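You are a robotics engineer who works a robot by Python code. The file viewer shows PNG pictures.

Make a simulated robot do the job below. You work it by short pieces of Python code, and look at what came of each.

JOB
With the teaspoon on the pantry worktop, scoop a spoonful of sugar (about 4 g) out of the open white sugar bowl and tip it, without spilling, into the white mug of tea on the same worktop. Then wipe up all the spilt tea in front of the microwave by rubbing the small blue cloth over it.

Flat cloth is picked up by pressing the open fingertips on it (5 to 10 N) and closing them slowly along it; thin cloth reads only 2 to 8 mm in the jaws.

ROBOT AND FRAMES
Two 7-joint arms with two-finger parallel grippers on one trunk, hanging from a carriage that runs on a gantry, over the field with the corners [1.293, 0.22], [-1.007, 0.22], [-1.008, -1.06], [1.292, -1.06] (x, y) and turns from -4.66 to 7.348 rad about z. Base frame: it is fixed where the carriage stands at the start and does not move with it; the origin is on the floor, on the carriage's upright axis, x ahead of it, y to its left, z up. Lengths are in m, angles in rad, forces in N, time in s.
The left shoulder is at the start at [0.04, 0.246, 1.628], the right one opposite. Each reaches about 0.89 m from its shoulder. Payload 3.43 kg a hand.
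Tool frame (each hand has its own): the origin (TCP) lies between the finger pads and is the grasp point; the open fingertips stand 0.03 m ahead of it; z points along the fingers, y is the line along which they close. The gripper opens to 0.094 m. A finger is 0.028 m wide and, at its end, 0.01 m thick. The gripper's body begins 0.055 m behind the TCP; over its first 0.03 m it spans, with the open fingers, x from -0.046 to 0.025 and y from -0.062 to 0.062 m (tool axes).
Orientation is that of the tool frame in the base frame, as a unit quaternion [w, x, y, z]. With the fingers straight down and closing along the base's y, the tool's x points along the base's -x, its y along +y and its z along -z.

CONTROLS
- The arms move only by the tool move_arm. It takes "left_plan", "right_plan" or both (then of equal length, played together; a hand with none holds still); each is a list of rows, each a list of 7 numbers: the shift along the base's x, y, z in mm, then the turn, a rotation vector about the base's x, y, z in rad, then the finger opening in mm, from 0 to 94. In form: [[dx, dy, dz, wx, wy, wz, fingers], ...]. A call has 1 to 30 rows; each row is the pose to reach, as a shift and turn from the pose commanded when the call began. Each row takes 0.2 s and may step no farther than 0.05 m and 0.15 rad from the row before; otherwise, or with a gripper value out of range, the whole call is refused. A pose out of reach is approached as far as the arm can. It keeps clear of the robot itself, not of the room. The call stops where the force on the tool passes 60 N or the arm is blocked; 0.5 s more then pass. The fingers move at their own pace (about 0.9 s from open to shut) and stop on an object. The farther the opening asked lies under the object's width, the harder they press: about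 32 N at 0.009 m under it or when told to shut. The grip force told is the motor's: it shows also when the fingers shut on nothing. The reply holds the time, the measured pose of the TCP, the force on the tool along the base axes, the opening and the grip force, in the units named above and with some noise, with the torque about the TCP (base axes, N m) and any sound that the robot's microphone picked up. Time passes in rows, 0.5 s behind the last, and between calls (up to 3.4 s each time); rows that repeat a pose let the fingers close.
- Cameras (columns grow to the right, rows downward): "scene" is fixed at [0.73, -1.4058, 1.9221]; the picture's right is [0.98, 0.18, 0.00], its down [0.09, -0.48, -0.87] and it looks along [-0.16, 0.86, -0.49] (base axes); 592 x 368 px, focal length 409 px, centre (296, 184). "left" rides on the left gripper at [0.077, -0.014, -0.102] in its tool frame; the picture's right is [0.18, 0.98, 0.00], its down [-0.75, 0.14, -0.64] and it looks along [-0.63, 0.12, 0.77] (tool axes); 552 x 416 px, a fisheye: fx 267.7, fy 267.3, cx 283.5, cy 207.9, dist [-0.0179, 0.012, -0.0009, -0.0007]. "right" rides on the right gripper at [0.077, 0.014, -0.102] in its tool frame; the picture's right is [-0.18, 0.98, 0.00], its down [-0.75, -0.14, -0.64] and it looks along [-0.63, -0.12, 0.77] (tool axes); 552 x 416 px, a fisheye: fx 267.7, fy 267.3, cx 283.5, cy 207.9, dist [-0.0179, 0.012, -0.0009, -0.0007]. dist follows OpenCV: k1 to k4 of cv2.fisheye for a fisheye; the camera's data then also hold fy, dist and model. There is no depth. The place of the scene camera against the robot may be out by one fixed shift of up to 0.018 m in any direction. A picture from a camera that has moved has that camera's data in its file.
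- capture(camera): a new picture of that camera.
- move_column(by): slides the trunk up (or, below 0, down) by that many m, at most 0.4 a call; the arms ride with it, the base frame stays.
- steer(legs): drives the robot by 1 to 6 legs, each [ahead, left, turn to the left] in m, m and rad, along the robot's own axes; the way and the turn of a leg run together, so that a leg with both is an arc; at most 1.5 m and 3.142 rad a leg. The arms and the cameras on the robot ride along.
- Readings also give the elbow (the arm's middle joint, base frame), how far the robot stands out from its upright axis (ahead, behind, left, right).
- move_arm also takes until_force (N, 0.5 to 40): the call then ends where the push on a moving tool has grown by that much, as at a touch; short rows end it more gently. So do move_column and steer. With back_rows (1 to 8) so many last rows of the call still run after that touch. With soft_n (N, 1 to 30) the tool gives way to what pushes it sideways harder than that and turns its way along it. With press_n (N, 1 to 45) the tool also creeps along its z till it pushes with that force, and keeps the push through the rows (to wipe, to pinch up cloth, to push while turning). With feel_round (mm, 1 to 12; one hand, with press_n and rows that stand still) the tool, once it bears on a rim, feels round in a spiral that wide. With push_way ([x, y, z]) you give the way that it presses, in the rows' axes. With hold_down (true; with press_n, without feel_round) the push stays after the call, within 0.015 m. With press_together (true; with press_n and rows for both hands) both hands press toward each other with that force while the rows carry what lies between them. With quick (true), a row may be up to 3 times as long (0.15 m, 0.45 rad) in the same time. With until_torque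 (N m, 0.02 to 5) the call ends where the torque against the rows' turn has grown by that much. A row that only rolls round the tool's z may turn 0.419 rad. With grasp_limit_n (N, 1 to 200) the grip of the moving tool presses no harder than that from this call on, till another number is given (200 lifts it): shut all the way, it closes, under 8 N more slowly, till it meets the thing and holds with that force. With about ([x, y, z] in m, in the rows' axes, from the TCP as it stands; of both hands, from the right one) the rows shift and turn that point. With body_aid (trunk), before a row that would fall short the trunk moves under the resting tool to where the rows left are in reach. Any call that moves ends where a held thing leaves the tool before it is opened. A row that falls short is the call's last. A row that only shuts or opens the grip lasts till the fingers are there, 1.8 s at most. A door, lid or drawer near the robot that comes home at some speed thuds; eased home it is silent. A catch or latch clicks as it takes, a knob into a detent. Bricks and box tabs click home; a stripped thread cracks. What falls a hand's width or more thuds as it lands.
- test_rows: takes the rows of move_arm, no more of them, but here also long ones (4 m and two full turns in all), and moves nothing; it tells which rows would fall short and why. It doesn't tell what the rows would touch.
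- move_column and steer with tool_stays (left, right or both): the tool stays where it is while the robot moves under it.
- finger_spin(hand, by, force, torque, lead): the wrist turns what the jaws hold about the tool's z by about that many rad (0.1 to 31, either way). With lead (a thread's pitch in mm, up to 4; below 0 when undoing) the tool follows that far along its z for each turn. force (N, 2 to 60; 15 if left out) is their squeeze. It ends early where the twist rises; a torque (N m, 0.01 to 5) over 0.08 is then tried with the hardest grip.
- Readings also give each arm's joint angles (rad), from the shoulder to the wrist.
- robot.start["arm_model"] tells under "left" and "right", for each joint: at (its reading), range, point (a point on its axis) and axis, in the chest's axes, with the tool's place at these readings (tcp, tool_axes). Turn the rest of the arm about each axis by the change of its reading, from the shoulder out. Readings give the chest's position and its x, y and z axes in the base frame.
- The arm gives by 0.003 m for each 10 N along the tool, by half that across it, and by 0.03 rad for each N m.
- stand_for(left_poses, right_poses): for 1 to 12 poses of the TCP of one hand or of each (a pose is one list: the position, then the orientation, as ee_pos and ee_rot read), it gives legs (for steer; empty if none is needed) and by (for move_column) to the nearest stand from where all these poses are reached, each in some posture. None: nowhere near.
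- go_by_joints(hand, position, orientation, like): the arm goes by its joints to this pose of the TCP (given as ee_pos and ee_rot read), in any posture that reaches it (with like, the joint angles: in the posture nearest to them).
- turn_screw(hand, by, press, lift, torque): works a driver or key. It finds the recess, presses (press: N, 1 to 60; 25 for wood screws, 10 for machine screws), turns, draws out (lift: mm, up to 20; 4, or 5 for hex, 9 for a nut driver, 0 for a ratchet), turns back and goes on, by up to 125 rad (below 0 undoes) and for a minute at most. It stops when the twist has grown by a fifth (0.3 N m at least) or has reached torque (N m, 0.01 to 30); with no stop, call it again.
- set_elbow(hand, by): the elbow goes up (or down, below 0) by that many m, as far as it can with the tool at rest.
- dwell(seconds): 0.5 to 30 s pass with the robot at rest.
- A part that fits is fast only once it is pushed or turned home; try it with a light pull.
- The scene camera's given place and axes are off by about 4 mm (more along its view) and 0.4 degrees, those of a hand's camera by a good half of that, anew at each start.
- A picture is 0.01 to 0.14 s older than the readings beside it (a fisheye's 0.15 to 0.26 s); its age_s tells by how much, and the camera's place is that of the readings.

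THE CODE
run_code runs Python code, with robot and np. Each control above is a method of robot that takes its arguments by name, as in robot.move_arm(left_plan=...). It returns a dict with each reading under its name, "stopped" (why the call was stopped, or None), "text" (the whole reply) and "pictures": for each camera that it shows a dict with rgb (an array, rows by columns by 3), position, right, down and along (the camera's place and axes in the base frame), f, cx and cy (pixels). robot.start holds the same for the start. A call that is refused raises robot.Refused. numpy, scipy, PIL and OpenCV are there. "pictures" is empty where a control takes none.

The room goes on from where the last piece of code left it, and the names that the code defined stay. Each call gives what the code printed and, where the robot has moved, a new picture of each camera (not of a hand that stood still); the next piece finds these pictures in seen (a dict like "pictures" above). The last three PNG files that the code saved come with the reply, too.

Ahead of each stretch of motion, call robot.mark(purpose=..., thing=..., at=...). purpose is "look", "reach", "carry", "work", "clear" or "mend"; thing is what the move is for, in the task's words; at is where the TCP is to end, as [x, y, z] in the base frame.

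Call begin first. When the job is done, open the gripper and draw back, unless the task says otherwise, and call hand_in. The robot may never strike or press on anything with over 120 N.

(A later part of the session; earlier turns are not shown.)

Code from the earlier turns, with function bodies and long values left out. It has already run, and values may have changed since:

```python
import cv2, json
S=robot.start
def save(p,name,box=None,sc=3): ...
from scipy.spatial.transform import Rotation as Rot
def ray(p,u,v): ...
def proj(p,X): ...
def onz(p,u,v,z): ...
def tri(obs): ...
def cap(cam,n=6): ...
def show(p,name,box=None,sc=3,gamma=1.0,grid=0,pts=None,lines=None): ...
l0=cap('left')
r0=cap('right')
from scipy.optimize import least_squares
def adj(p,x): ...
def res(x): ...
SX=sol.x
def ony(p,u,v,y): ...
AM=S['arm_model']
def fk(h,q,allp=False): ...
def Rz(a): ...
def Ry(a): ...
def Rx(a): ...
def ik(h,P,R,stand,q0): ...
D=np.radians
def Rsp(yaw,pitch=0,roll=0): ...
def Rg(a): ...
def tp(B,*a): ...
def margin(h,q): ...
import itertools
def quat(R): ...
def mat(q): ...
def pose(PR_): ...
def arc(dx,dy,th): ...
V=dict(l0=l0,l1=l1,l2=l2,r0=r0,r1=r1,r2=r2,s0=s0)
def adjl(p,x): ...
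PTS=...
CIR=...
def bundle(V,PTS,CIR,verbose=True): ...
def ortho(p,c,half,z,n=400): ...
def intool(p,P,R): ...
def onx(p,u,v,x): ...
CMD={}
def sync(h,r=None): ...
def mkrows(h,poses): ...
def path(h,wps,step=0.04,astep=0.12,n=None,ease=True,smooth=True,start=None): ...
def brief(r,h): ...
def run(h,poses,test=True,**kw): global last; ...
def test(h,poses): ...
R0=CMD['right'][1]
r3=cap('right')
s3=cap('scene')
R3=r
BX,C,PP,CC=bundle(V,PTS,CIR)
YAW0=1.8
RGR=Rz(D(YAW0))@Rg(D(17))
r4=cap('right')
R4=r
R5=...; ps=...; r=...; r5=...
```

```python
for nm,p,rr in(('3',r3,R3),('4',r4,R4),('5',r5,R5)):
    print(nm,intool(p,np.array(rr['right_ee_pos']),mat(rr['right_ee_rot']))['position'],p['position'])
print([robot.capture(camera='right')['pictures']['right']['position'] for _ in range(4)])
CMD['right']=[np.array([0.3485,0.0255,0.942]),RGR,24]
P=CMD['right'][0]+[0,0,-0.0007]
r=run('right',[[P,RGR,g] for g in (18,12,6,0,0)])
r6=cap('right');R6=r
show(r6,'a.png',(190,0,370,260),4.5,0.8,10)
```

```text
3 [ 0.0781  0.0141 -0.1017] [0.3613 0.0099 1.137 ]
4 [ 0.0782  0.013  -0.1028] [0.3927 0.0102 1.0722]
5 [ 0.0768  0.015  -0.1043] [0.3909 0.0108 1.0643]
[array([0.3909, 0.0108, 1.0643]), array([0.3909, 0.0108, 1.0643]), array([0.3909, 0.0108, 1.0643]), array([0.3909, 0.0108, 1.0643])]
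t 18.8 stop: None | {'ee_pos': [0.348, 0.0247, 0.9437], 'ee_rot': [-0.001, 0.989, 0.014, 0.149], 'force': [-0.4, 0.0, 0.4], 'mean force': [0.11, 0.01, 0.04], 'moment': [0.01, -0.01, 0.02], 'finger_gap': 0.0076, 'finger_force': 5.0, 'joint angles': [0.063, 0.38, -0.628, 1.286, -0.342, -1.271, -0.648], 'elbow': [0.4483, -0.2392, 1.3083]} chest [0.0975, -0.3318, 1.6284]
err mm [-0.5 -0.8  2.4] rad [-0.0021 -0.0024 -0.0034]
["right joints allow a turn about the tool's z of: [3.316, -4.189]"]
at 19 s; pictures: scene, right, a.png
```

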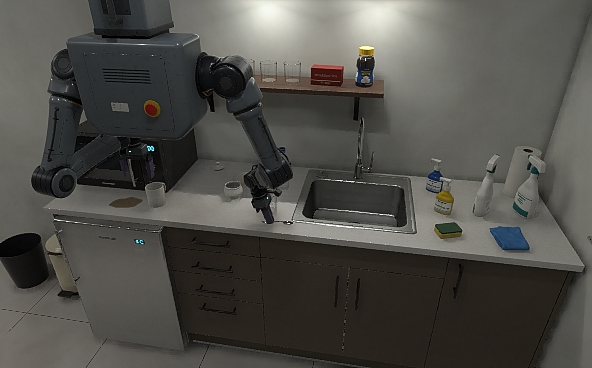

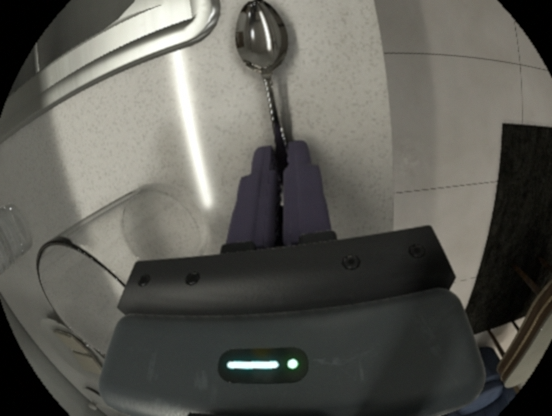

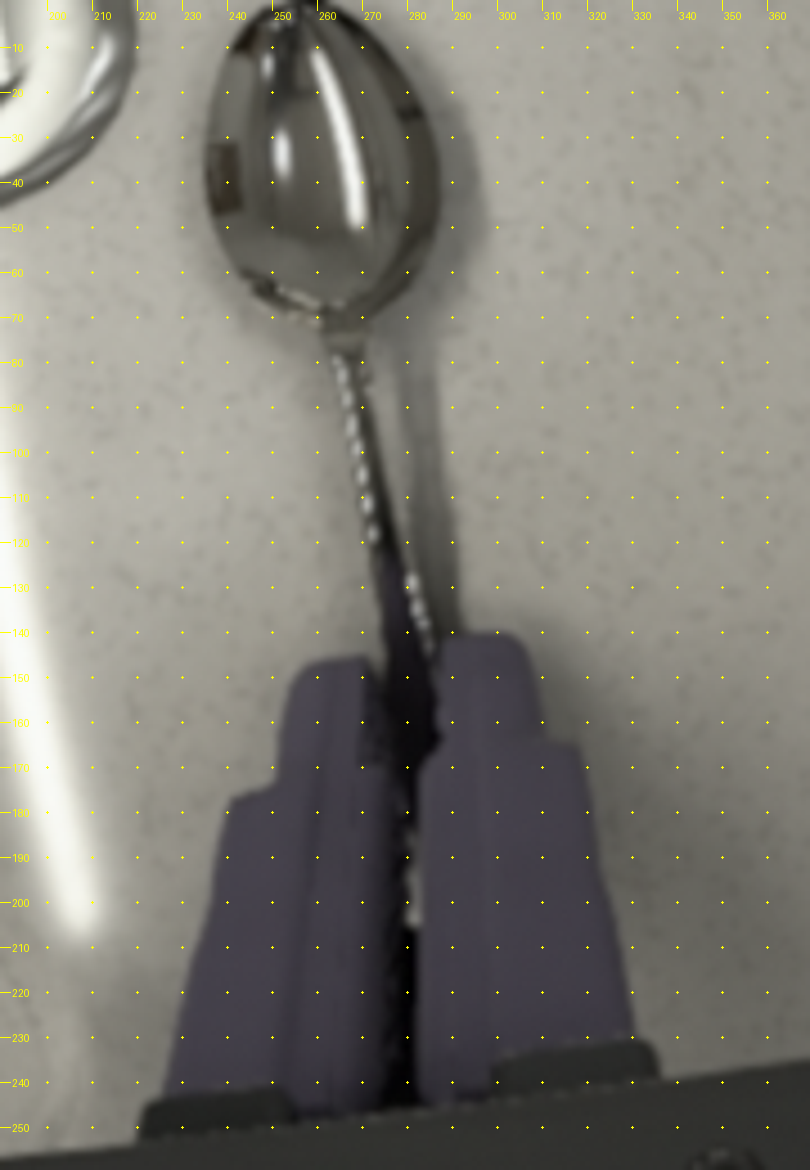

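```python
r=robot.dwell(seconds=0.6);brief(r,'right');last=r
CT={}
for h,p in (('right',r0),('left',l0)):
    P=np.array(AM[h]['tcp'])+np.array(S['chest position']);R=np.array(AM[h]['tool_axes']).T
    CT[h]=intool(p,P,R);print(h,CT[h]['position'])
def tcp_of(p,h='right'):
    A=np.stack([p['right'],p['down'],p['along']],1);B=np.stack([CT[h][k] for k in('right','down','along')],1)
    R=Rot.from_matrix(A@B.T).as_matrix();return np.array(p['position'])-R@CT[h]['position'],R
r7=cap('right')
for p in (r3,r4,r5,r6,r7): print(tcp_of(p)[0],tcp_of(p)[1][:,2])
from scipy.ndimage import gaussian_filter as gf
def hp(a): a=a.mean(2);return gf(a,1.5)-gf(a,8)
for c in ((0.40,-0.015),(0.37,-0.018),(0.40,0.058)):
    out=[]
    for z in np.arange(0.895,0.925,0.001):
        A=hp(ortho(r3,c,0.018,z,160));B=hp(ortho(r5,c,0.018,z,160))
        m=cv2.matchTemplate(A.astype(np.float32),B[8:-8,8:-8].astype(np.float32),cv2.TM_CCOEFF_NORMED)
        out.append((m.max(),z,np.unravel_index(m.argmax(),m.shape),m[8,8]))
    print(c,max(out),max(out,key=lambda o:o[3]))
```

```text
t 19.4 stop: None | {'ee_pos': [0.348, 0.0247, 0.9437], 'ee_rot': [-0.001, 0.989, 0.014, 0.149], 'force': [0.0, 0.2, -0.2], 'mean force': [0.17, -0.2, -0.05], 'moment': [0.0, 0.02, 0.01], 'finger_gap': 0.0076, 'finger_force': 5.4, 'joint angles': [0.063, 0.38, -0.628, 1.286, -0.342, -1.271, -0.648], 'elbow': [0.4483, -0.2392, 1.3083]} chest [0.0975, -0.3318, 1.6284]
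right [ 0.077   0.0142 -0.1025]
left [ 0.0772 -0.014  -0.1023]
[0.3277 0.0229 1.0131] [ 0.3724  0.005  -0.9281]
[0.3489 0.0232 0.9516] [ 0.2945  0.01   -0.9556]
[0.347  0.0236 0.9437] [ 0.2933  0.0082 -0.956 ]
[0.3486 0.0248 0.9435] [ 0.2936  0.0069 -0.9559]
[0.3486 0.0248 0.9435] [ 0.2936  0.0069 -0.9559]
(0.4, -0.015) (np.float32(0.16501361), np.float64(0.917), (np.int64(0), np.int64(13)), np.float32(0.02233939)) (np.float32(0.10313151), np.float64(0.895), (np.int64(5), np.int64(3)), np.float32(0.046870008))
(0.37, -0.018) (np.float32(0.1948333), np.float64(0.901), (np.int64(3), np.int64(0)), np.float32(0.02854323)) (np.float32(0.12068546), np.float64(0.91), (np.int64(4), np.int64(0)), np.float32(0.060100656))
(0.4, 0.058) (np.float32(0.10851983), np.float64(0.925), (np.int64(0), np.int64(16)), np.float32(-0.021984065)) (np.float32(0.06871103), np.float64(0.913), (np.int64(10), np.int64(0)), np.float32(0.038774844))
at 19 s; pictures: scene
```

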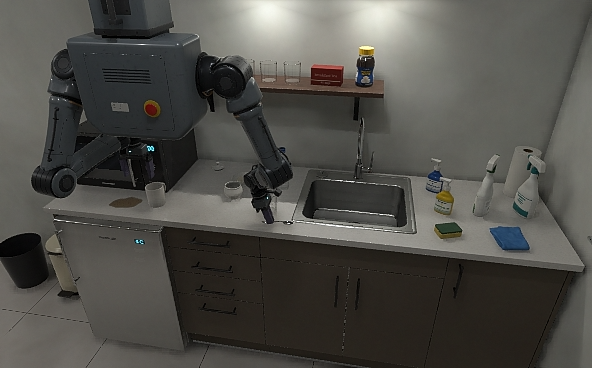

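```python
P=CMD['right'][0]
r=run('right',[[P,RGR,0]],grasp_limit_n=200)
r7=cap('right')
show(r7,'a.png',(190,0,370,260),4.5,0.8,10)
```

```text
t 19.7 stop: None | {'ee_pos': [0.348, 0.0247, 0.9437], 'ee_rot': [-0.001, 0.989, 0.014, 0.149], 'force': [0.6, -1.0, 1.2], 'mean force': [0.03, -0.13, 0.22], 'moment': [0.02, 0.02, -0.01], 'finger_gap': 0.0076, 'finger_force': 5.3, 'joint angles': [0.063, 0.38, -0.628, 1.286, -0.342, -1.271, -0.648], 'elbow': [0.4483, -0.2392, 1.3083]} chest [0.0975, -0.3318, 1.6284]
err mm [-0.5 -0.8  2.4] rad [-0.0021 -0.0024 -0.0034]
["right joints allow a turn about the tool's z of: [3.316, -4.189]"]
at 20 s; pictures: scene, a.png
```

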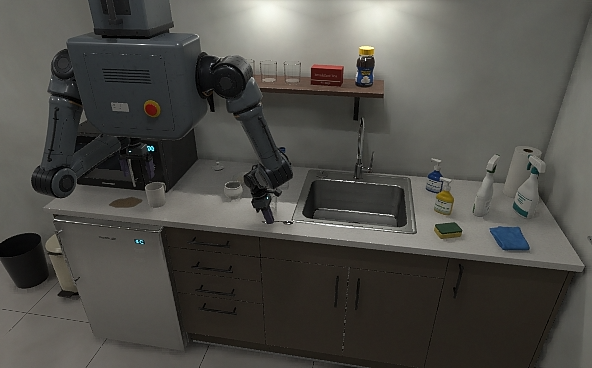

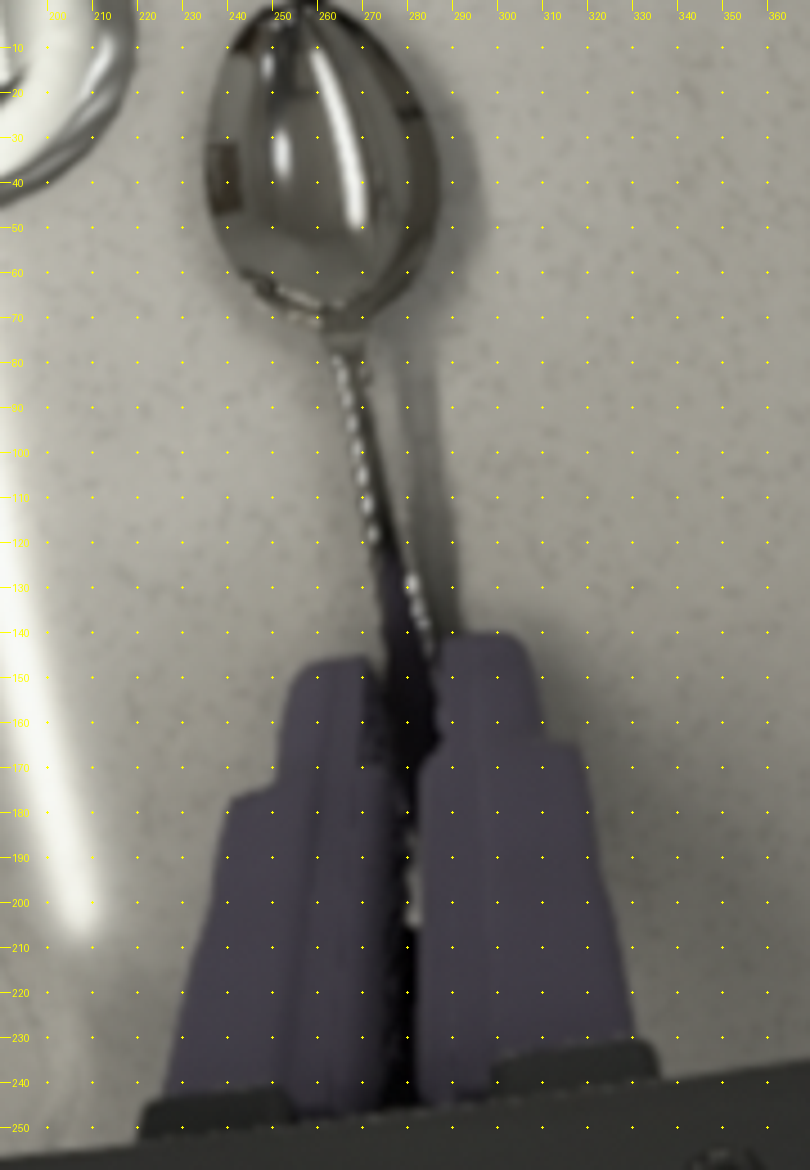

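```python
r=run('right',[[P,RGR,1.5]])
print(r['text'])
```

```text
t 24.9 stop: None | {'ee_pos': [0.348, 0.0247, 0.9437], 'ee_rot': [-0.001, 0.989, 0.014, 0.149], 'force': [-0.5, 0.7, -0.1], 'mean force': [-0.04, -0.07, 0.0], 'moment': [-0.02, 0.01, 0.02], 'finger_gap': 0.0076, 'finger_force': 5.1, 'joint angles': [0.063, 0.38, -0.628, 1.286, -0.342, -1.271, -0.648], 'elbow': [0.4483, -0.2392, 1.3083]} chest [0.0975, -0.3318, 1.6284]
err mm [-0.5 -0.8  2.4] rad [-0.0021 -0.0024 -0.0034]
["right joints allow a turn about the tool's z of: [3.316, -4.189]"]
time_s: 24.9
left_ee_pos: [-0.1377, -0.1122, 1.1973]
left_ee_rot: [0.0, 0.713, -0.701, -0.001]
left_force: [0.8, 0.0, 1.2]
left_mean force: [-0.03, 0.04, -0.01]
left_moment: [-0.03, 0.01, -0.01]
left_finger_gap: 0.0939
left_finger_force: 0.1
left_joint angles: [-0.623, 0.126, -0.126, 2.431, 0.124, -1.801, 0.054]
left_elbow: [-0.1852, -0.4675, 1.336]
right_ee_pos: [0.348, 0.0247, 0.9437]
right_ee_rot: [-0.001, 0.989, 0.014, 0.149]
right_force: [-0.5, 0.7, -0.1]
right_mean force: [-0.04, -0.07, 0.0]
right_moment: [-0.02, 0.01, 0.02]
right_finger_gap: 0.0076
right_finger_force: 5.1
right_joint angles: [0.063, 0.38, -0.628, 1.286, -0.342, -1.271, -0.648]
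right_elbow: [0.4483, -0.2392, 1.3083]
right joints allow a turn about the tool's z of: [3.316, -4.189]
trunk travel left (down, up): [-0.781, 0.0]
robot x, y, heading: [0.0969, -0.3282, 1.584]
stands out: [0.407, 0.202, 0.343, 0.436]
chest position: [0.0975, -0.3318, 1.6284]
chest axes: [[-0.0165, 0.9999, 0.0], [-0.9999, -0.0165, 0.0], [0.0, 0.0, 1.0]]
at 25 s; pictures: scene
```

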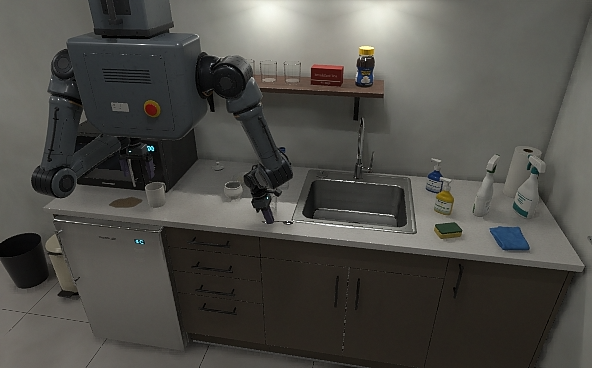

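```python
robot.mark(purpose='mend',thing='teaspoon',at=[0.348,0.025,0.942])
P=CMD['right'][0]+[0,0,-0.0007]
r=run('right',[[P,RGR,14]])
r=run('right',[[P,RGR,0]])
r7=cap('right')
show(r7,'a.png',(190,0,370,260),4.5,0.8,10)
```

```text
t 25.7 stop: None | {'ee_pos': [0.348, 0.0248, 0.9428], 'ee_rot': [-0.001, 0.989, 0.014, 0.149], 'force': [0.0, -2.6, 4.1], 'moment': [-0.03, 0.02, 0.0], 'finger_gap': 0.0136, 'finger_force': 0.2, 'joint angles': [0.063, 0.379, -0.628, 1.286, -0.344, -1.271, -0.648], 'elbow': [0.4483, -0.2392, 1.3083]} chest [0.0976, -0.3319, 1.6285]
err mm [-0.5 -0.7  2.2] rad [-0.0021 -0.0024 -0.0034]
["right joints allow a turn about the tool's z of: [3.316, -4.189]"]
t 26.5 stop: None | {'ee_pos': [0.3495, 0.0259, 0.9432], 'ee_rot': [-0.002, 0.989, 0.015, 0.148], 'force': [-0.8, 0.6, 3.4], 'mean force': [-0.35, -0.38, 3.32], 'moment': [0.02, 0.04, -0.01], 'finger_gap': 0.0071, 'finger_force': 31.8, 'joint angles': [0.063, 0.38, -0.627, 1.286, -0.344, -1.267, -0.648], 'elbow': [0.4483, -0.2392, 1.3083]} chest [0.0975, -0.3317, 1.6284]
err mm [1.  0.4 2.6] rad [-0.0005 -0.0004 -0.0012]
["right joints allow a turn about the tool's z of: [3.316, -4.189]"]
at 27 s; pictures: scene, a.png
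```

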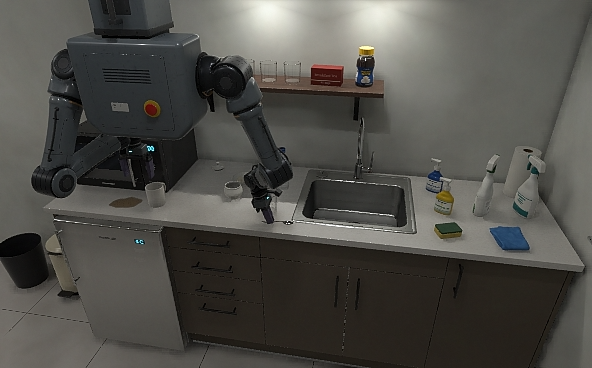

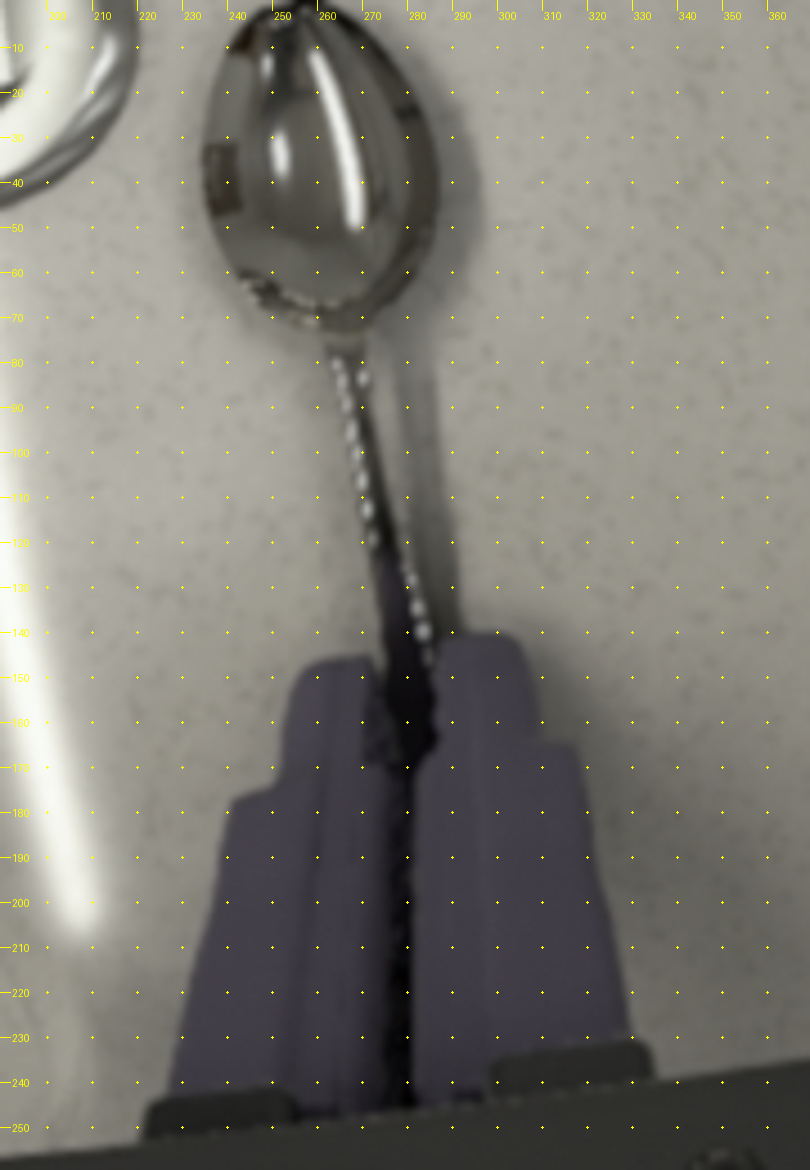

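```python
ZT=0.9103
PG=np.array([0.3486,0.0252,0.9431]); GRASP_CMD=[CMD['right'][0].copy(),RGR.copy()]
V['r5']=r5
PTS['hend'].append(('r5',293,225));PTS['bctr'].append(('r5',259.7,37.5));PTS['root'].append(('r5',265,74));PTS['tip'].append(('r5',254,-1))
CIR['glass']['o']['r3']=[(138,154),(112,164),(98.3,197),(110,237),(130,257),(186,250),(193.5,222),(186,190),(165,165)]
def bundle(V,PTS,CIR,verbose=True):
    vk=list(V);pk=list(PTS);ck=list(CIR)
    x0=np.r_[np.zeros(12),SX,np.zeros(6*len(vk)),np.concatenate([tri([(V[v],a,b) for v,a,b in PTS[k]])[0] for k in pk]),np.concatenate([CIR[k]['x0'] for k in ck])]
    n0=18+6*len(vk);n1=n0+3*len(pk)
    def cams(x):
        return {k:adj(adj(V[k],x[12:18]) if k[0]=='s' else adjl(V[k],x[:6] if k[0]=='l' else x[6:12]),x[18+6*i:24+6*i]) for i,k in enumerate(vk)}
    def f(x):
        C=cams(x);r=[]
        for i,k in enumerate(pk):
            for v,a,b in PTS[k]: r+=list((proj(C[v],x[n0+3*i:n0+3*i+3])[0]-(a,b))/0.6)
        for i,k in enumerate(ck):
            c=x[n1+4*i:n1+4*i+4]
            for v,L in CIR[k]['o'].items():
                for a,b in L:
                    X=onz(C[v],a,b,c[2]);dist=np.linalg.norm(X-C[v]['position'])
                    r.append((np.linalg.norm(X[:2]-c[:2])-c[3])/(dist/C[v]['f']*0.7+0.0002))
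        r.append((x[n0+2]-(ZT+0.0025))/0.0012)
        ct=adjl(CT['right'],x[6:12])
        r+=list((proj(ct,[[0.0138,-0.0475,0.03],[0.0138,0.0475,0.03]])-[(200.5,159.5),(365,131.5)]).ravel()/1.5)
        r+=list((proj(ct,[[0.025,-0.0468,-0.055],[0.025,0.0468,-0.055]])-[(134,262),(432,225)]).ravel()/3)
        pr=np.r_[x[:12]/np.tile([.0025]*3+[.004]*3,2),x[12:15]/.01,x[15:18]/.006,x[18:n0]/np.tile([.001]*3+[.0015]*3,len(vk))]
        return np.r_[r,pr]
    s=least_squares(f,x0,x_scale=0.001);x=s.x
    cov=np.sqrt(np.diag(np.linalg.inv(s.jac.T@s.jac)))
    if verbose:
        print('L',x[:6],'R',x[6:12],'S',x[12:18],'rms',np.sqrt(np.mean(s.fun**2)),'max',abs(s.fun).max())
        for i,k in enumerate(pk): print(k,x[n0+3*i:n0+3*i+3],cov[n0+3*i:n0+3*i+3])
        for i,k in enumerate(ck): print(k,x[n1+4*i:n1+4*i+4],cov[n1+4*i:n1+4*i+4])
    return x,cams(x),{k:x[n0+3*i:n0+3*i+3] for i,k in enumerate(pk)},{k:x[n1+4*i:n1+4*i+4] for i,k in enumerate(ck)}
BX,C,PP,CC=bundle(V,PTS,CIR)
RG=Rg(D(17)); Rl=Rz(D(YAW0))
SP={k:Rl.T@(PP[k]-PG) for k in('hend','root','bctr','tip')};print(SP)
OFF=-SP['bctr']
SB=CC['sugar'];MG=CC['mug']
for stand in ((-0.17,-0.33,1.628,D(90.8)),(-0.17,-0.28,1.628,D(90.8))):
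  for yw in (20,35,50,65,80):
    q=np.array(last['right_joint angles']);print(stand,yw)
    seq=[('in',tp([SB[0],SB[1],.945],yw,55)),('out',tp([SB[0],SB[1],.99],yw,-5)),('mug',tp([MG[0],MG[1],1.025],85,-5)),('tip',tp([MG[0],MG[1],1.015],85,10,105))]
    for n,(P,R) in seq[:2 if yw!=80 else 4]:
        q,e,el=ik('right',P,R,stand,q);print('  ',n,q.round(2),round(e,2),el.round(2))
```

```text
L [-0.0006  0.0013  0.0016  0.0001 -0.001  -0.0001] R [-0.0005 -0.0009 -0.0026 -0.0071 -0.0013  0.0027] S [ 0.0061 -0.0043  0.0055  0.0041  0.0051 -0.0051] rms 0.7148256174647684 max 3.2481721381322006
hend [0.317  0.0251 0.9116] [0.0006 0.0006 0.0009]
bctr [0.4329 0.0273 0.9191] [0.0008 0.0006 0.0017]
tip [0.4574 0.0273 0.9169] [0.0009 0.0007 0.0018]
root [0.4111 0.0272 0.9213] [0.0007 0.0006 0.0016]
mwc [-0.1941  0.1649  0.9259] [0.0024 0.0017 0.0039]
sugar [0.1283 0.2107 0.9757 0.0366] [0.0009 0.001  0.0017 0.0003]
mug [-0.2063  0.0855  1.0049  0.0377] [0.0017 0.0015 0.002  0.0004]
glass [0.3229 0.1193 1.0001 0.0387] [0.0007 0.0007 0.0011 0.0002]
{'hend': array([-0.0316,  0.0009, -0.0315]), 'root': array([ 0.0625,  0.0001, -0.0218]), 'bctr': array([ 0.0843, -0.0006, -0.024 ]), 'tip': array([ 0.1088, -0.0013, -0.0262])}
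(-0.17, -0.33, 1.628, np.float64(1.5847589608108512)) 20
   in [ 0.79  0.14  0.73  0.18 -0.   -1.41 -2.43] 3.17 [ 0.14 -0.03  1.41]
   out [ 0.33 -0.06 -0.39  0.91  0.82 -1.13 -2.29] 0.0 [ 0.04 -0.15  1.32]
(-0.17, -0.33, 1.628, np.float64(1.5847589608108512)) 35
   in [ 0.8   0.13  0.59  0.18 -0.   -1.47 -2.58] 12.92 [ 0.13 -0.03  1.41]
   out [ 0.18  0.06 -0.44  1.16  0.66 -1.15 -2.36] 0.0 [ 0.08 -0.2   1.3 ]
(-0.17, -0.33, 1.628, np.float64(1.5847589608108512)) 50
   in [ 0.81  0.12  0.44  0.18 -0.   -1.52 -2.75] 20.46 [ 0.13 -0.02  1.42]
   out [ 0.06  0.14 -0.39  1.32  0.45 -1.11 -2.46] 0.0 [ 0.11 -0.24  1.29]
(-0.17, -0.33, 1.628, np.float64(1.5847589608108512)) 65
   in [ 0.82  0.11  0.29  0.18 -0.   -1.56 -2.92] 25.44 [ 0.12 -0.02  1.42]
   out [-0.04  0.18 -0.27  1.43  0.19 -1.05 -2.57] 0.0 [ 0.13 -0.27  1.29]
(-0.17, -0.33, 1.628, np.float64(1.5847589608108512)) 80
   in [ 0.82  0.1   0.13  0.18 -0.1  -1.57 -3.  ] 27.86 [ 0.11 -0.02  1.42]
   out [-0.09  0.23 -0.15  1.46 -0.12 -0.98 -2.63] 0.0 [ 0.15 -0.28  1.3 ]
   mug [ 0.2   0.14 -1.33  1.49  0.58 -1.3  -2.28] 0.01 [ 0.09 -0.21  1.3 ]
   tip [ 0.15  0.17 -1.04  0.68 -0.12  1.17 -1.2 ] 0.01 [ 0.11 -0.22  1.3 ]
(-0.17, -0.28, 1.628, np.float64(1.5847589608108512)) 20
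   in [ 0.63  0.2   0.67  0.32 -0.97 -1.41 -1.57] 0.01 [ 0.16 -0.02  1.38]
   out [ 0.28  0.32 -0.72  1.25 -0.31 -1.37 -0.96] 0.0 [ 0.16 -0.12  1.32]
(-0.17, -0.28, 1.628, np.float64(1.5847589608108512)) 35
   in [ 0.65  0.16  0.64  0.32 -0.73 -1.56 -1.96] 0.01 [ 0.15 -0.01  1.38]
   out [ 0.15  0.38 -0.71  1.4  -0.   -1.3  -1.47] 0.01 [ 0.18 -0.16  1.31]
(-0.17, -0.28, 1.628, np.float64(1.5847589608108512)) 50
   in [ 0.69  0.15  0.5   0.3  -0.5  -1.62 -2.33] 0.02 [ 0.14 -0.    1.39]
   out [-0.02  0.35 -0.57  1.5   0.23 -1.18 -2.03] 0.0 [ 0.18 -0.21  1.3 ]
(-0.17, -0.28, 1.628, np.float64(1.5847589608108512)) 65
   in [ 0.73  0.13  0.32  0.25 -0.3  -1.64 -2.68] 0.04 [0.13 0.01 1.4 ]
   out [-0.16  0.29 -0.35  1.57  0.16 -1.06 -2.41] 0.0 [ 0.16 -0.26  1.3 ]
(-0.17, -0.28, 1.628, np.float64(1.5847589608108512)) 80
   in [ 0.76  0.11  0.14  0.21 -0.15 -1.64 -2.97] 0.12 [0.11 0.02 1.41]
   out [-0.23  0.26 -0.15  1.6  -0.1  -0.97 -2.61] 0.0 [ 0.16 -0.28  1.3 ]
   mug [ 0.22  0.18 -1.5   1.55  0.73 -1.34 -2.25] 0.01 [ 0.1  -0.16  1.3 ]
   tip [ 0.05  0.24 -1.1   0.82  0.02  1.13 -1.15] 0.01 [ 0.13 -0.2   1.29]
at 27 s; pictures: none, as the robot has not moved
```

```python
out=[]
def margin2(q):
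    lo,hi=np.array(AM['right']['range']).T; m=np.minimum(q-lo,hi-q); m[3]=min(m[3],(q[3]-0.2)*0.6); return m.min()
for sx,sy,sz,yw in itertools.product((-0.12,-0.17),(-0.18,-0.22,-0.26),(1.628,1.58,1.53),(10,25,40,55)):
    stand=(sx,sy,sz,D(90.8))
    q=np.array(last['right_joint angles'])
    seq=[('pre',tp([SB[0],SB[1],1.01],yw,45)),('in',tp([SB[0],SB[1],.945],yw,52)),('out',tp([SB[0],SB[1],.99],yw,-5)),('mug',tp([MG[0],MG[1],1.025],85,-5)),('tip',tp([MG[0],MG[1],1.015],85,10,105))]
    ms=[];es=[]
    for n,(P_,R_) in seq:
        q,e,el=ik('right',P_,R_,stand,q);ms.append(margin2(q));es.append(e)
    out.append((min(ms),max(es),sx,sy,sz,yw,np.round(ms,2)))
for o in sorted(out,key=lambda o:(-o[0]+o[1]))[:24]: print(np.round(o[:6],3),o[6])
```

```text
[ 0.189  0.008 -0.12  -0.18   1.628 10.   ] [0.19 0.32 0.36 0.36 0.41]
[ 0.187  0.007 -0.17  -0.18   1.628 10.   ] [0.19 0.3  0.31 0.37 0.45]
[ 0.155  0.008 -0.12  -0.22   1.628 10.   ] [0.15 0.29 0.3  0.35 0.38]
[ 0.149  0.007 -0.17  -0.22   1.628 10.   ] [0.15 0.27 0.28 0.36 0.43]
[ 0.138  0.008 -0.12  -0.18   1.628 25.   ] [0.14 0.27 0.32 0.35 0.41]
[ 0.135  0.007 -0.17  -0.18   1.628 25.   ] [0.13 0.25 0.36 0.37 0.45]
[ 0.121  0.008 -0.12  -0.26   1.628 10.   ] [0.12 0.25 0.33 0.34 0.35]
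[ 0.112  0.007 -0.17  -0.26   1.628 10.   ] [0.11 0.24 0.32 0.38 0.4 ]
[ 0.108  0.007 -0.12  -0.22   1.628 25.   ] [0.11 0.24 0.3  0.34 0.38]
[ 0.102  0.008 -0.17  -0.18   1.58  25.   ] [0.12 0.25 0.1  0.26 0.63]
[ 0.101  0.007 -0.17  -0.22   1.628 25.   ] [0.1  0.22 0.36 0.35 0.43]
[ 0.104  0.011 -0.17  -0.26   1.58  10.   ] [0.1  0.25 0.11 0.13 0.58]
[ 0.098  0.009 -0.12  -0.22   1.58  25.   ] [0.1  0.25 0.11 0.19 0.57]
[ 0.091  0.008 -0.17  -0.22   1.58  25.   ] [0.09 0.23 0.15 0.23 0.61]
[ 0.085  0.009 -0.12  -0.26   1.628 40.   ] [0.08 0.26 0.69 0.5  0.35]
[ 0.076  0.008 -0.12  -0.18   1.58  25.   ] [0.12 0.27 0.08 0.23 0.6 ]
[ 0.077  0.01  -0.17  -0.22   1.58  10.   ] [0.14 0.28 0.08 0.19 0.61]
[ 0.075  0.009 -0.12  -0.26   1.628 25.   ] [0.08 0.21 0.33 0.31 0.35]
[ 0.074  0.01  -0.17  -0.18   1.53  25.   ] [0.1  0.25 0.07 0.18 0.77]
[ 0.071  0.011 -0.12  -0.26   1.58  25.   ] [0.07 0.23 0.16 0.11 0.55]
[ 0.063  0.01  -0.17  -0.26   1.58  25.   ] [0.06 0.21 0.21 0.17 0.58]
[ 0.061  0.008 -0.17  -0.26   1.628 40.   ] [0.06 0.25 0.74 0.6  0.39]
[ 0.066  0.014 -0.17  -0.26   1.628 25.   ] [0.07 0.17 0.39 0.32 0.39]
[ 0.059  0.009 -0.12  -0.22   1.628 40.   ] [0.06 0.18 0.68 0.49 0.38]
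at 27 s; pictures: none, as the robot has not moved
```

```python
out=[]
for sx,sy,sz,yw in itertools.product((0.1,-0.05,-0.14),(-0.12,-0.2,-0.27),(1.628,),(-35,-20,-5,10)):
    stand=(sx,sy,sz,D(90.8))
    q=np.array(last['right_joint angles'])
    seq=[('pre',tp([SB[0],SB[1],1.0],yw,45)),('in',tp([SB[0],SB[1],.945],yw,55)),('out',tp([SB[0],SB[1],.99],yw,-5)),('mug',tp([MG[0],MG[1],1.025],85,-5)),('tip',tp([MG[0],MG[1],1.015],85,10,105))]
    ms=[];es=[];qs=[]
    for n,(P_,R_) in seq:
        q,e,el=ik('right',P_,R_,stand,q);ms.append(margin2(q));es.append(e);qs.append(q.round(2))
    out.append((min(ms[:3]),max(es[:3]),sx,sy,sz,yw,np.round(ms,2),qs))
for o in sorted(out,key=lambda o:(-o[0]+o[1]))[:24]: print(np.round(o[:6],3),o[6],o[7][1],o[7][2])
```

```text
[  0.364   0.003  -0.14   -0.12    1.628 -20.   ] [0.38 0.51 0.36 0.41 0.44] [-0.18  0.62 -0.23  1.52 -0.95 -0.24  0.03] [ 0.12  0.18 -0.46  1.31 -0.85 -1.64  0.06]
[  0.35    0.004  -0.14   -0.2     1.628 -35.   ] [0.35 0.51 0.38 0.44 0.42] [-0.07  0.4  -0.04  1.37 -0.95 -0.42  0.03] [ 0.45  0.09 -0.42  0.84 -0.77 -1.53  0.12]
[  0.34    0.004  -0.05   -0.12    1.628 -20.   ] [0.38 0.55 0.34 0.17 0.31] [-0.19  0.43 -0.25  1.58 -0.92 -0.44  0.  ] [ 0.21  0.05 -0.61  1.19 -0.74 -1.67  0.11]
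[  0.336   0.004  -0.14   -0.12    1.628 -35.   ] [0.44 0.6  0.34 0.41 0.44] [-0.31  0.47 -0.04  1.6  -0.87 -0.37  0.07] [ 0.15  0.12 -0.33  1.23 -0.74 -1.67  0.09]
[  0.327   0.004  -0.05   -0.12    1.628 -35.   ] [0.51 0.64 0.33 0.18 0.31] [-0.32  0.23 -0.05  1.64 -0.81 -0.58 -0.07] [ 0.22  0.01 -0.5   1.13 -0.58 -1.68  0.11]
[ 0.318  0.003 -0.14  -0.12   1.628 -5.   ] [0.32 0.43 0.41 0.41 0.44] [-0.02  0.72 -0.44  1.45 -1.04 -0.12 -0.05] [ 0.11  0.27 -0.6   1.41 -0.93 -1.59  0.02]
[  0.315   0.004  -0.05   -0.2     1.628 -35.   ] [0.45 0.54 0.32 0.2  0.29] [-0.1   0.13  0.04  1.43 -0.89 -0.66 -0.14] [ 0.5  -0.06 -0.52  0.73 -0.52 -1.53  0.03]
[ 0.307  0.004 -0.05  -0.12   1.628 -5.   ] [0.31 0.45 0.36 0.17 0.31] [-0.02  0.56 -0.46  1.51 -1.01 -0.31 -0.01] [ 0.2   0.11 -0.74  1.27 -0.85 -1.64  0.08]
[  0.299   0.004  -0.05   -0.2     1.628 -20.   ] [0.3  0.46 0.37 0.19 0.29] [ 0.04  0.35 -0.22  1.34 -1.01 -0.48 -0.05] [ 0.48 -0.02 -0.65  0.82 -0.76 -1.51  0.1 ]
[  0.286   0.003  -0.14   -0.2     1.628 -20.   ] [0.29 0.43 0.45 0.43 0.42] [ 0.08  0.55 -0.27  1.27 -1.04 -0.26 -0.01] [ 0.42  0.14 -0.55  0.95 -0.95 -1.5   0.15]
[ 0.255  0.004 -0.14  -0.12   1.628 10.   ] [0.26 0.34 0.47 0.41 0.44] [ 0.18  0.77 -0.67  1.36 -1.12 -0.03 -0.18] [ 0.13  0.38 -0.79  1.5  -1.   -1.52  0.02]
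[ 0.242  0.004 -0.05  -0.12   1.628 10.   ] [0.24 0.37 0.41 0.16 0.31] [ 0.18  0.63 -0.69  1.42 -1.1  -0.2  -0.09] [ 0.2   0.19 -0.88  1.36 -0.94 -1.6   0.04]
[ 0.231  0.004 -0.05  -0.2    1.628 -5.   ] [0.23 0.37 0.44 0.17 0.29] [ 0.22  0.47 -0.48  1.23 -1.09 -0.3  -0.07] [ 0.46  0.04 -0.79  0.93 -0.95 -1.48  0.14]
[ 0.228  0.003 -0.14  -0.2    1.628 -5.   ] [0.23 0.34 0.39 0.41 0.42] [ 0.25  0.63 -0.52  1.16 -1.12 -0.11 -0.11] [ 0.39  0.22 -0.7   1.08 -1.08 -1.45  0.16]
[ 0.212  0.005  0.1   -0.12   1.628 10.   ] [0.21 0.37 0.23 0.   0.  ] [ 0.14  0.26 -0.6   1.34 -1.1  -0.54 -0.13] [ 0.37 -0.17 -1.09  0.93 -0.77 -1.55  0.07]
[  0.192   0.004  -0.14   -0.27    1.628 -20.   ] [0.24 0.35 0.19 0.45 0.36] [ 0.31  0.42 -0.21  0.95 -1.11 -0.33 -0.16] [ 0.68  0.05 -0.68  0.52 -0.74 -1.3  -0.04]
[ 0.188  0.004 -0.05  -0.27   1.628 -5.   ] [0.19 0.3  0.21 0.19 0.19] [ 0.42  0.32 -0.37  0.87 -1.16 -0.37 -0.26] [ 0.68 -0.07 -0.87  0.54 -0.76 -1.29 -0.06]
[ 0.185  0.005  0.1   -0.12   1.628 -5.   ] [0.38 0.46 0.18 0.   0.  ] [-0.09  0.06 -0.25  1.43 -1.   -0.77 -0.3 ] [ 0.38 -0.22 -0.97  0.85 -0.54 -1.57  0.01]
[ 0.175  0.004 -0.05  -0.2    1.628 10.   ] [0.17 0.3  0.39 0.17 0.29] [ 0.41  0.51 -0.74  1.11 -1.17 -0.14 -0.16] [ 0.45  0.12 -0.95  1.07 -1.08 -1.43  0.16]
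[ 0.173  0.004 -0.14  -0.2    1.628 10.   ] [0.17 0.27 0.3  0.38 0.42] [ 0.45  0.65 -0.8   1.03 -1.19  0.03 -0.25] [ 0.42  0.32 -0.93  1.22 -1.17 -1.34  0.19]
[ 0.168  0.004 -0.14  -0.27   1.628 -5.   ] [0.17 0.27 0.3  0.42 0.36] [ 0.51  0.48 -0.52  0.75 -1.2  -0.14 -0.29] [ 0.67  0.14 -0.91  0.7  -1.01 -1.19  0.13]
[  0.142   0.005   0.1    -0.12    1.628 -20.   ] [0.36 0.43 0.14 0.   0.  ] [-0.21  0.03 -0.25  1.53 -0.73 -0.76 -0.3 ] [ 0.39 -0.26 -0.85  0.76 -0.34 -1.57 -0.02]
[ 0.131  0.005  0.1   -0.2    1.628 10.   ] [0.18 0.31 0.13 0.   0.  ] [ 0.33  0.12 -0.47  1.01 -1.16 -0.57 -0.28] [ 0.55 -0.27 -1.07  0.62 -0.62 -1.39 -0.13]
[ 0.124  0.005 -0.05  -0.27   1.628 10.   ] [0.12 0.23 0.32 0.16 0.19] [ 0.63  0.32 -0.69  0.63 -1.24 -0.16 -0.39] [ 0.68  0.02 -1.1   0.73 -1.01 -1.18  0.1 ]
at 27 s; pictures: none, as the robot has not moved
```

```python
def tipose(T,*a):
    R=Rsp(*a); return np.array(T)-R@SP['tip'],R@RG
def sp(s,d,p,yw):
    u=np.array([np.cos(D(yw)),np.sin(D(yw)),0]); return tipose(np.array([SB[0],SB[1],SB[2]-d/1000])+u*s/1000,yw,p)
def whole(yw,yw2):
    L=[tp([SB[0]-0.01,SB[1],1.045],yw,15)]
    L+=[sp(*a,yw) for a in((-10,-10,48),(-10,25,55),(0,45,53),(15,50,46),(30,44,37),(36,32,29),(31,14,18),(28,-2,6),(27,-25,-5))]
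    L+=[tp([-0.03,0.15,1.035],(yw+yw2)/2,-5),tp([MG[0],MG[1],1.03],yw2,-5),tp([MG[0],MG[1],1.02],yw2,5,50),tp([MG[0],MG[1],1.02],yw2,10,105),tp([MG[0]+0.05,MG[1],1.06],yw2,10,60),tp([SB[0]-0.01,SB[1],1.045],0,0)]
    return L
for dl in ((-0.24,0.14),(-0.24,0.10),(-0.24,0.18)):
  for yw,yw2 in ((0,80),(-20,80)):
    sh=np.array([dl[0],dl[1],0])
    print(dl,yw,yw2);t=test('right',[[P_-sh,R_,0] for P_,R_ in whole(yw,yw2)])
```

```text
(-0.24, 0.14) 0 80
every row is in reach
(-0.24, 0.14) -20 80
every row is in reach
(-0.24, 0.1) 0 80
every row is in reach
(-0.24, 0.1) -20 80
every row is in reach
(-0.24, 0.18) 0 80
right hand would fall short: row 12 (row 12: the arm would meet the robot's body; short by 0.02 m and 0.087 rad; another posture of the arm reaches the last pose; with body_aid the robot looks for a place from which the rows are in reach)
(-0.24, 0.18) -20 80
right hand would fall short: row 12 (row 12: the arm would meet the robot's body; short by 0.026 m and 0.14 rad; another posture of the arm reaches the last pose; with body_aid the robot looks for a place from which the rows are in reach)
at 27 s; pictures: scene
```

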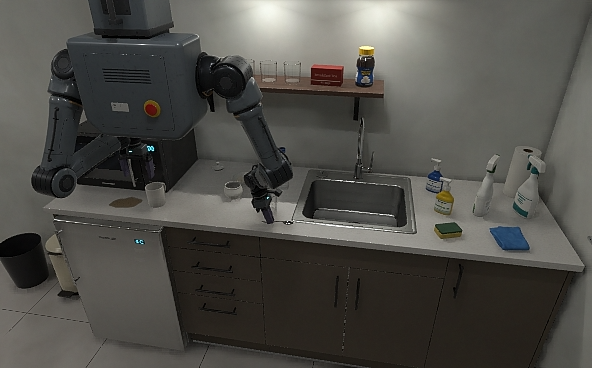

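```python
SH=np.array([-0.25,0.115,0])
Pl,Rl_=tp([SB[0]-0.025,SB[1],1.05],0,15)
robot.mark(purpose='carry',thing='teaspoon',at=[float(v) for v in Pl])
ps=path('right',[([0.347,0.025,0.975],RGR,0),([0.338,0.031,1.035],tp([0,0,0],1,6)[1],0),(Pl-SH,Rl_,0)],step=0.025)
r=run('right',ps)
r8=cap('right');l8=cap('left');s8=cap('scene');R8=r
show(r8,'a.png',(190,0,370,260),4.5,0.8,10)
show(s8,'b.png',(230,150,310,215),14,0.8,10)
show(l8,'c.png',(0,140,110,260),9,0.8,10)
```

```text
t 29.1 stop: None | {'ee_pos': [0.2787, 0.0963, 1.0961], 'ee_rot': [-0.003, 1.0, 0.0, 0.018], 'force': [0.5, -0.3, -0.2], 'moment': [0.0, 0.0, 0.02], 'finger_gap': 0.0071, 'finger_force': 32.0, 'joint angles': [0.021, -0.017, -0.028, 1.623, -0.648, -1.66, -0.881], 'elbow': [0.3337, -0.248, 1.2884]} chest [0.0975, -0.3319, 1.6284]
err mm [0.5774 0.0611 1.0671] rad [ 0.006  -0.0011  0.0001]
["right joints allow a turn about the tool's z of: [5.411, -2.618]"]
at 29 s; pictures: scene, right, a.png, b.png, c.png
```

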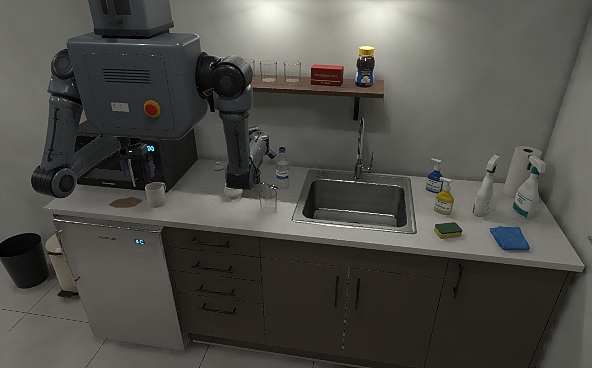

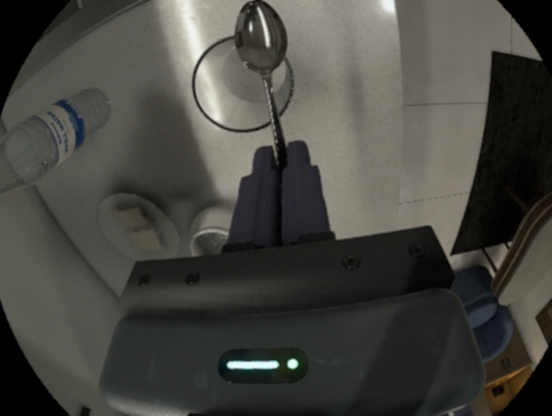

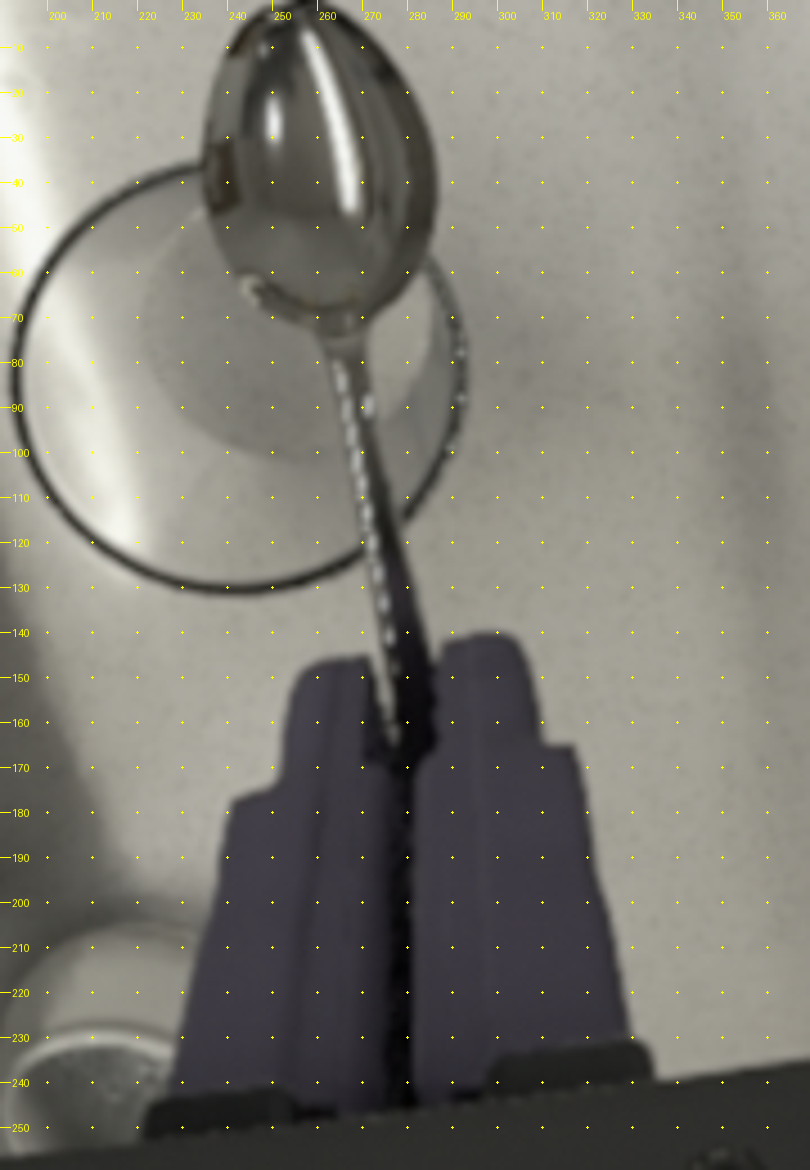

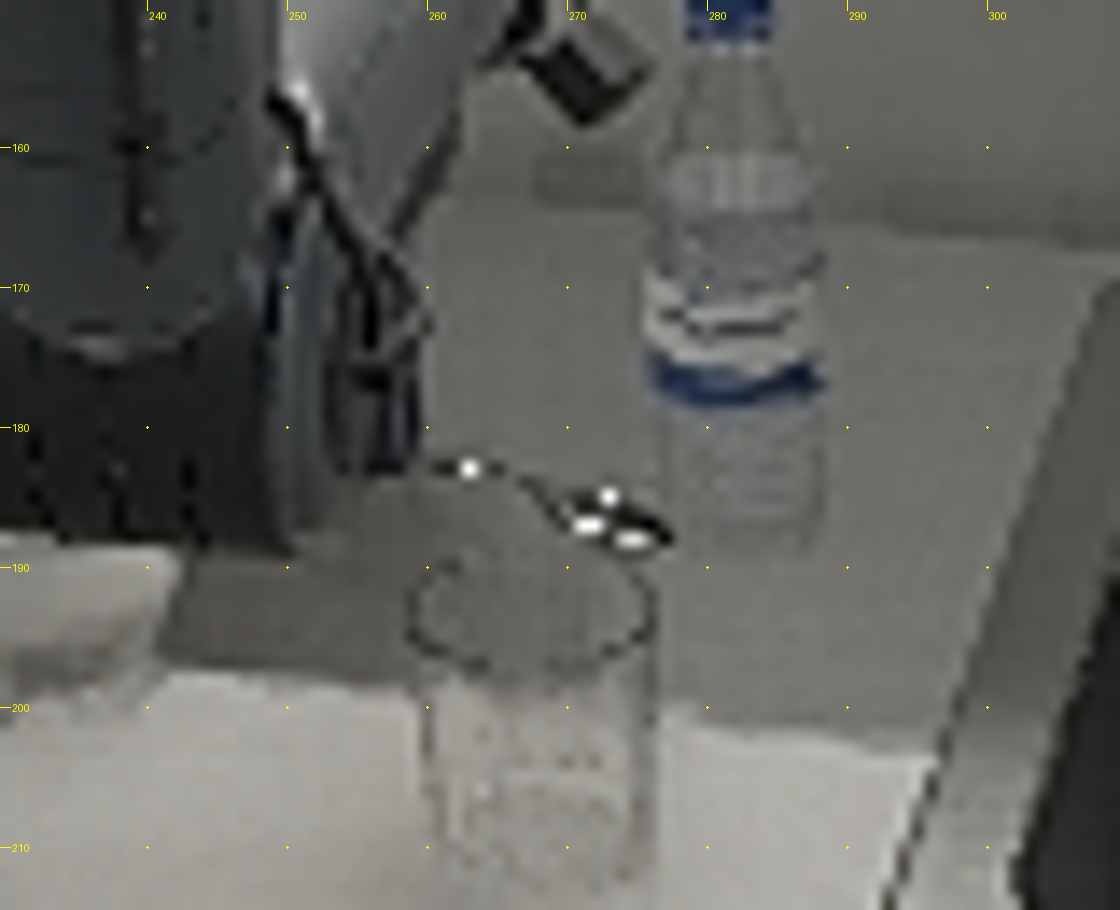

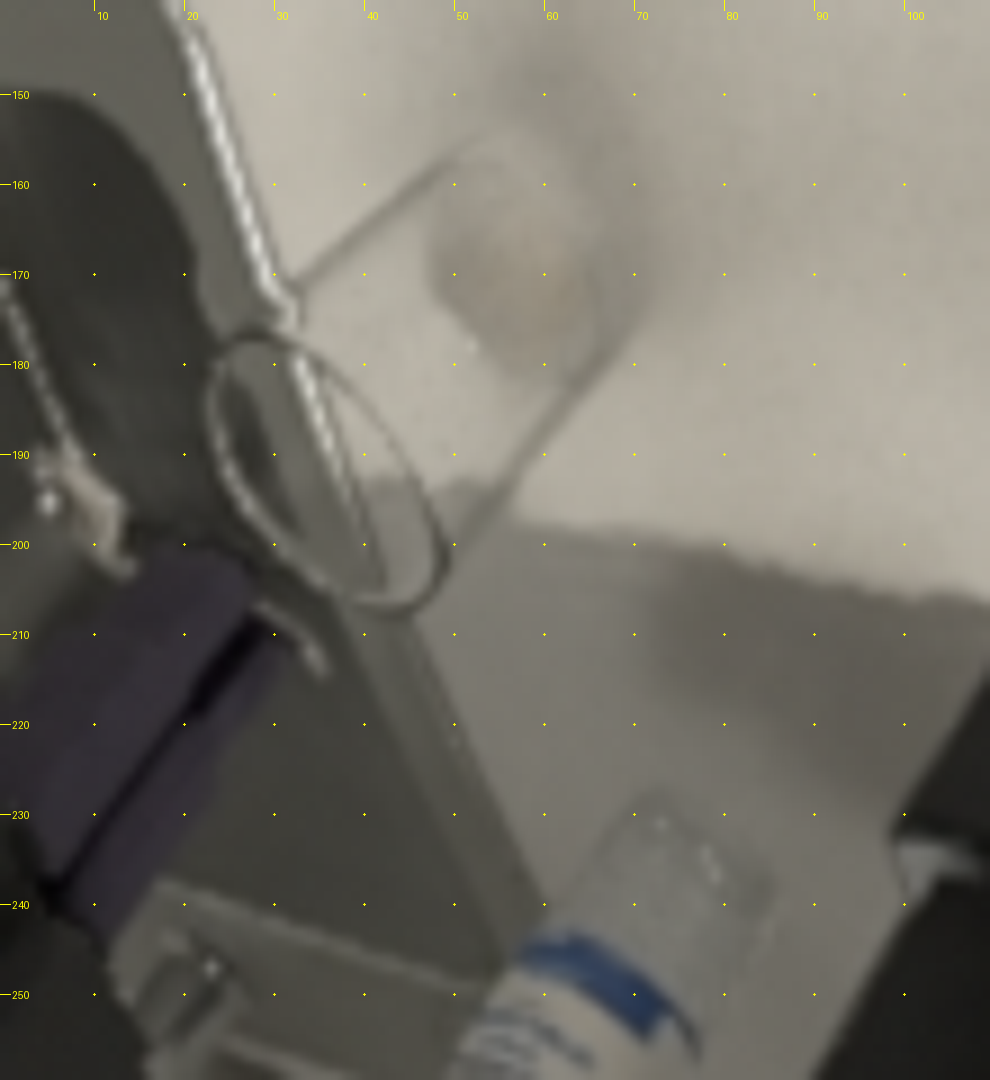

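```python
def drive(dx,dy,**kw):
    global last
    x,y,hd=last['robot x, y, heading']
    d=Rz(-hd)[:2,:2]@np.array([dx,dy])
    c0=np.array(last['chest position']);h0=np.arctan2(last['chest axes'][0][1],last['chest axes'][0][0])
    r=robot.steer(legs=[[float(d[0]),float(d[1]),0.0]],**kw);last=r
    c1=np.array(r['chest position']);h1=np.arctan2(r['chest axes'][0][1],r['chest axes'][0][0])
    for h in CMD: CMD[h]=[c1+Rz(h1-h0)@(CMD[h][0]-c0),Rz(h1-h0)@CMD[h][1],CMD[h][2]]
    print(r['text']);return r
r=drive(SH[0],SH[1]);print(CMD['right'][0])
r9=cap('right');l9=cap('left');s9=cap('scene');R9=r
show(r9,'a.png',(190,0,330,110),8,0.7,10)
show(s9,'b.png',(190,140,270,205),14,0.8,10)
show(l9,'c.png',None,2.5,0.8,20)
```

```text
time_s: 31.3
left_ee_pos: [-0.3807, -0.0004, 1.1984]
left_ee_rot: [0.0, 0.714, -0.7, 0.0]
left_force: [0.2, 0.5, 0.2]
left_moment: [0.01, 0.0, 0.0]
left_finger_gap: 0.0939
left_finger_force: 0.0
left_joint angles: [-0.623, 0.126, -0.126, 2.431, 0.124, -1.801, 0.054]
left_elbow: [-0.4264, -0.3557, 1.3373]
right_ee_pos: [0.0363, 0.2089, 1.0951]
right_ee_rot: [0.002, 1.0, 0.003, 0.019]
right_force: [-0.3, 0.6, 0.1]
right_moment: [0.01, 0.03, -0.01]
right_finger_gap: 0.0071
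right_finger_force: 32.0
right_joint angles: [0.026, -0.021, -0.024, 1.616, -0.648, -1.665, -0.885]
right_elbow: [0.0929, -0.1349, 1.2905]
trunk travel left (down, up): [-0.781, 0.0]
robot x, y, heading: [-0.1457, -0.2177, 1.591]
stands out: [0.48, 0.202, 0.343, 0.305]
chest position: [-0.145, -0.2202, 1.6283]
chest axes: [[-0.0204, 0.9998, 0.0], [-0.9998, -0.0204, 0.0001], [0.0001, 0.0, 1.0]]
[0.0339 0.2087 1.0949]
at 31 s; pictures: scene, right, left, a.png, b.png, c.png
```

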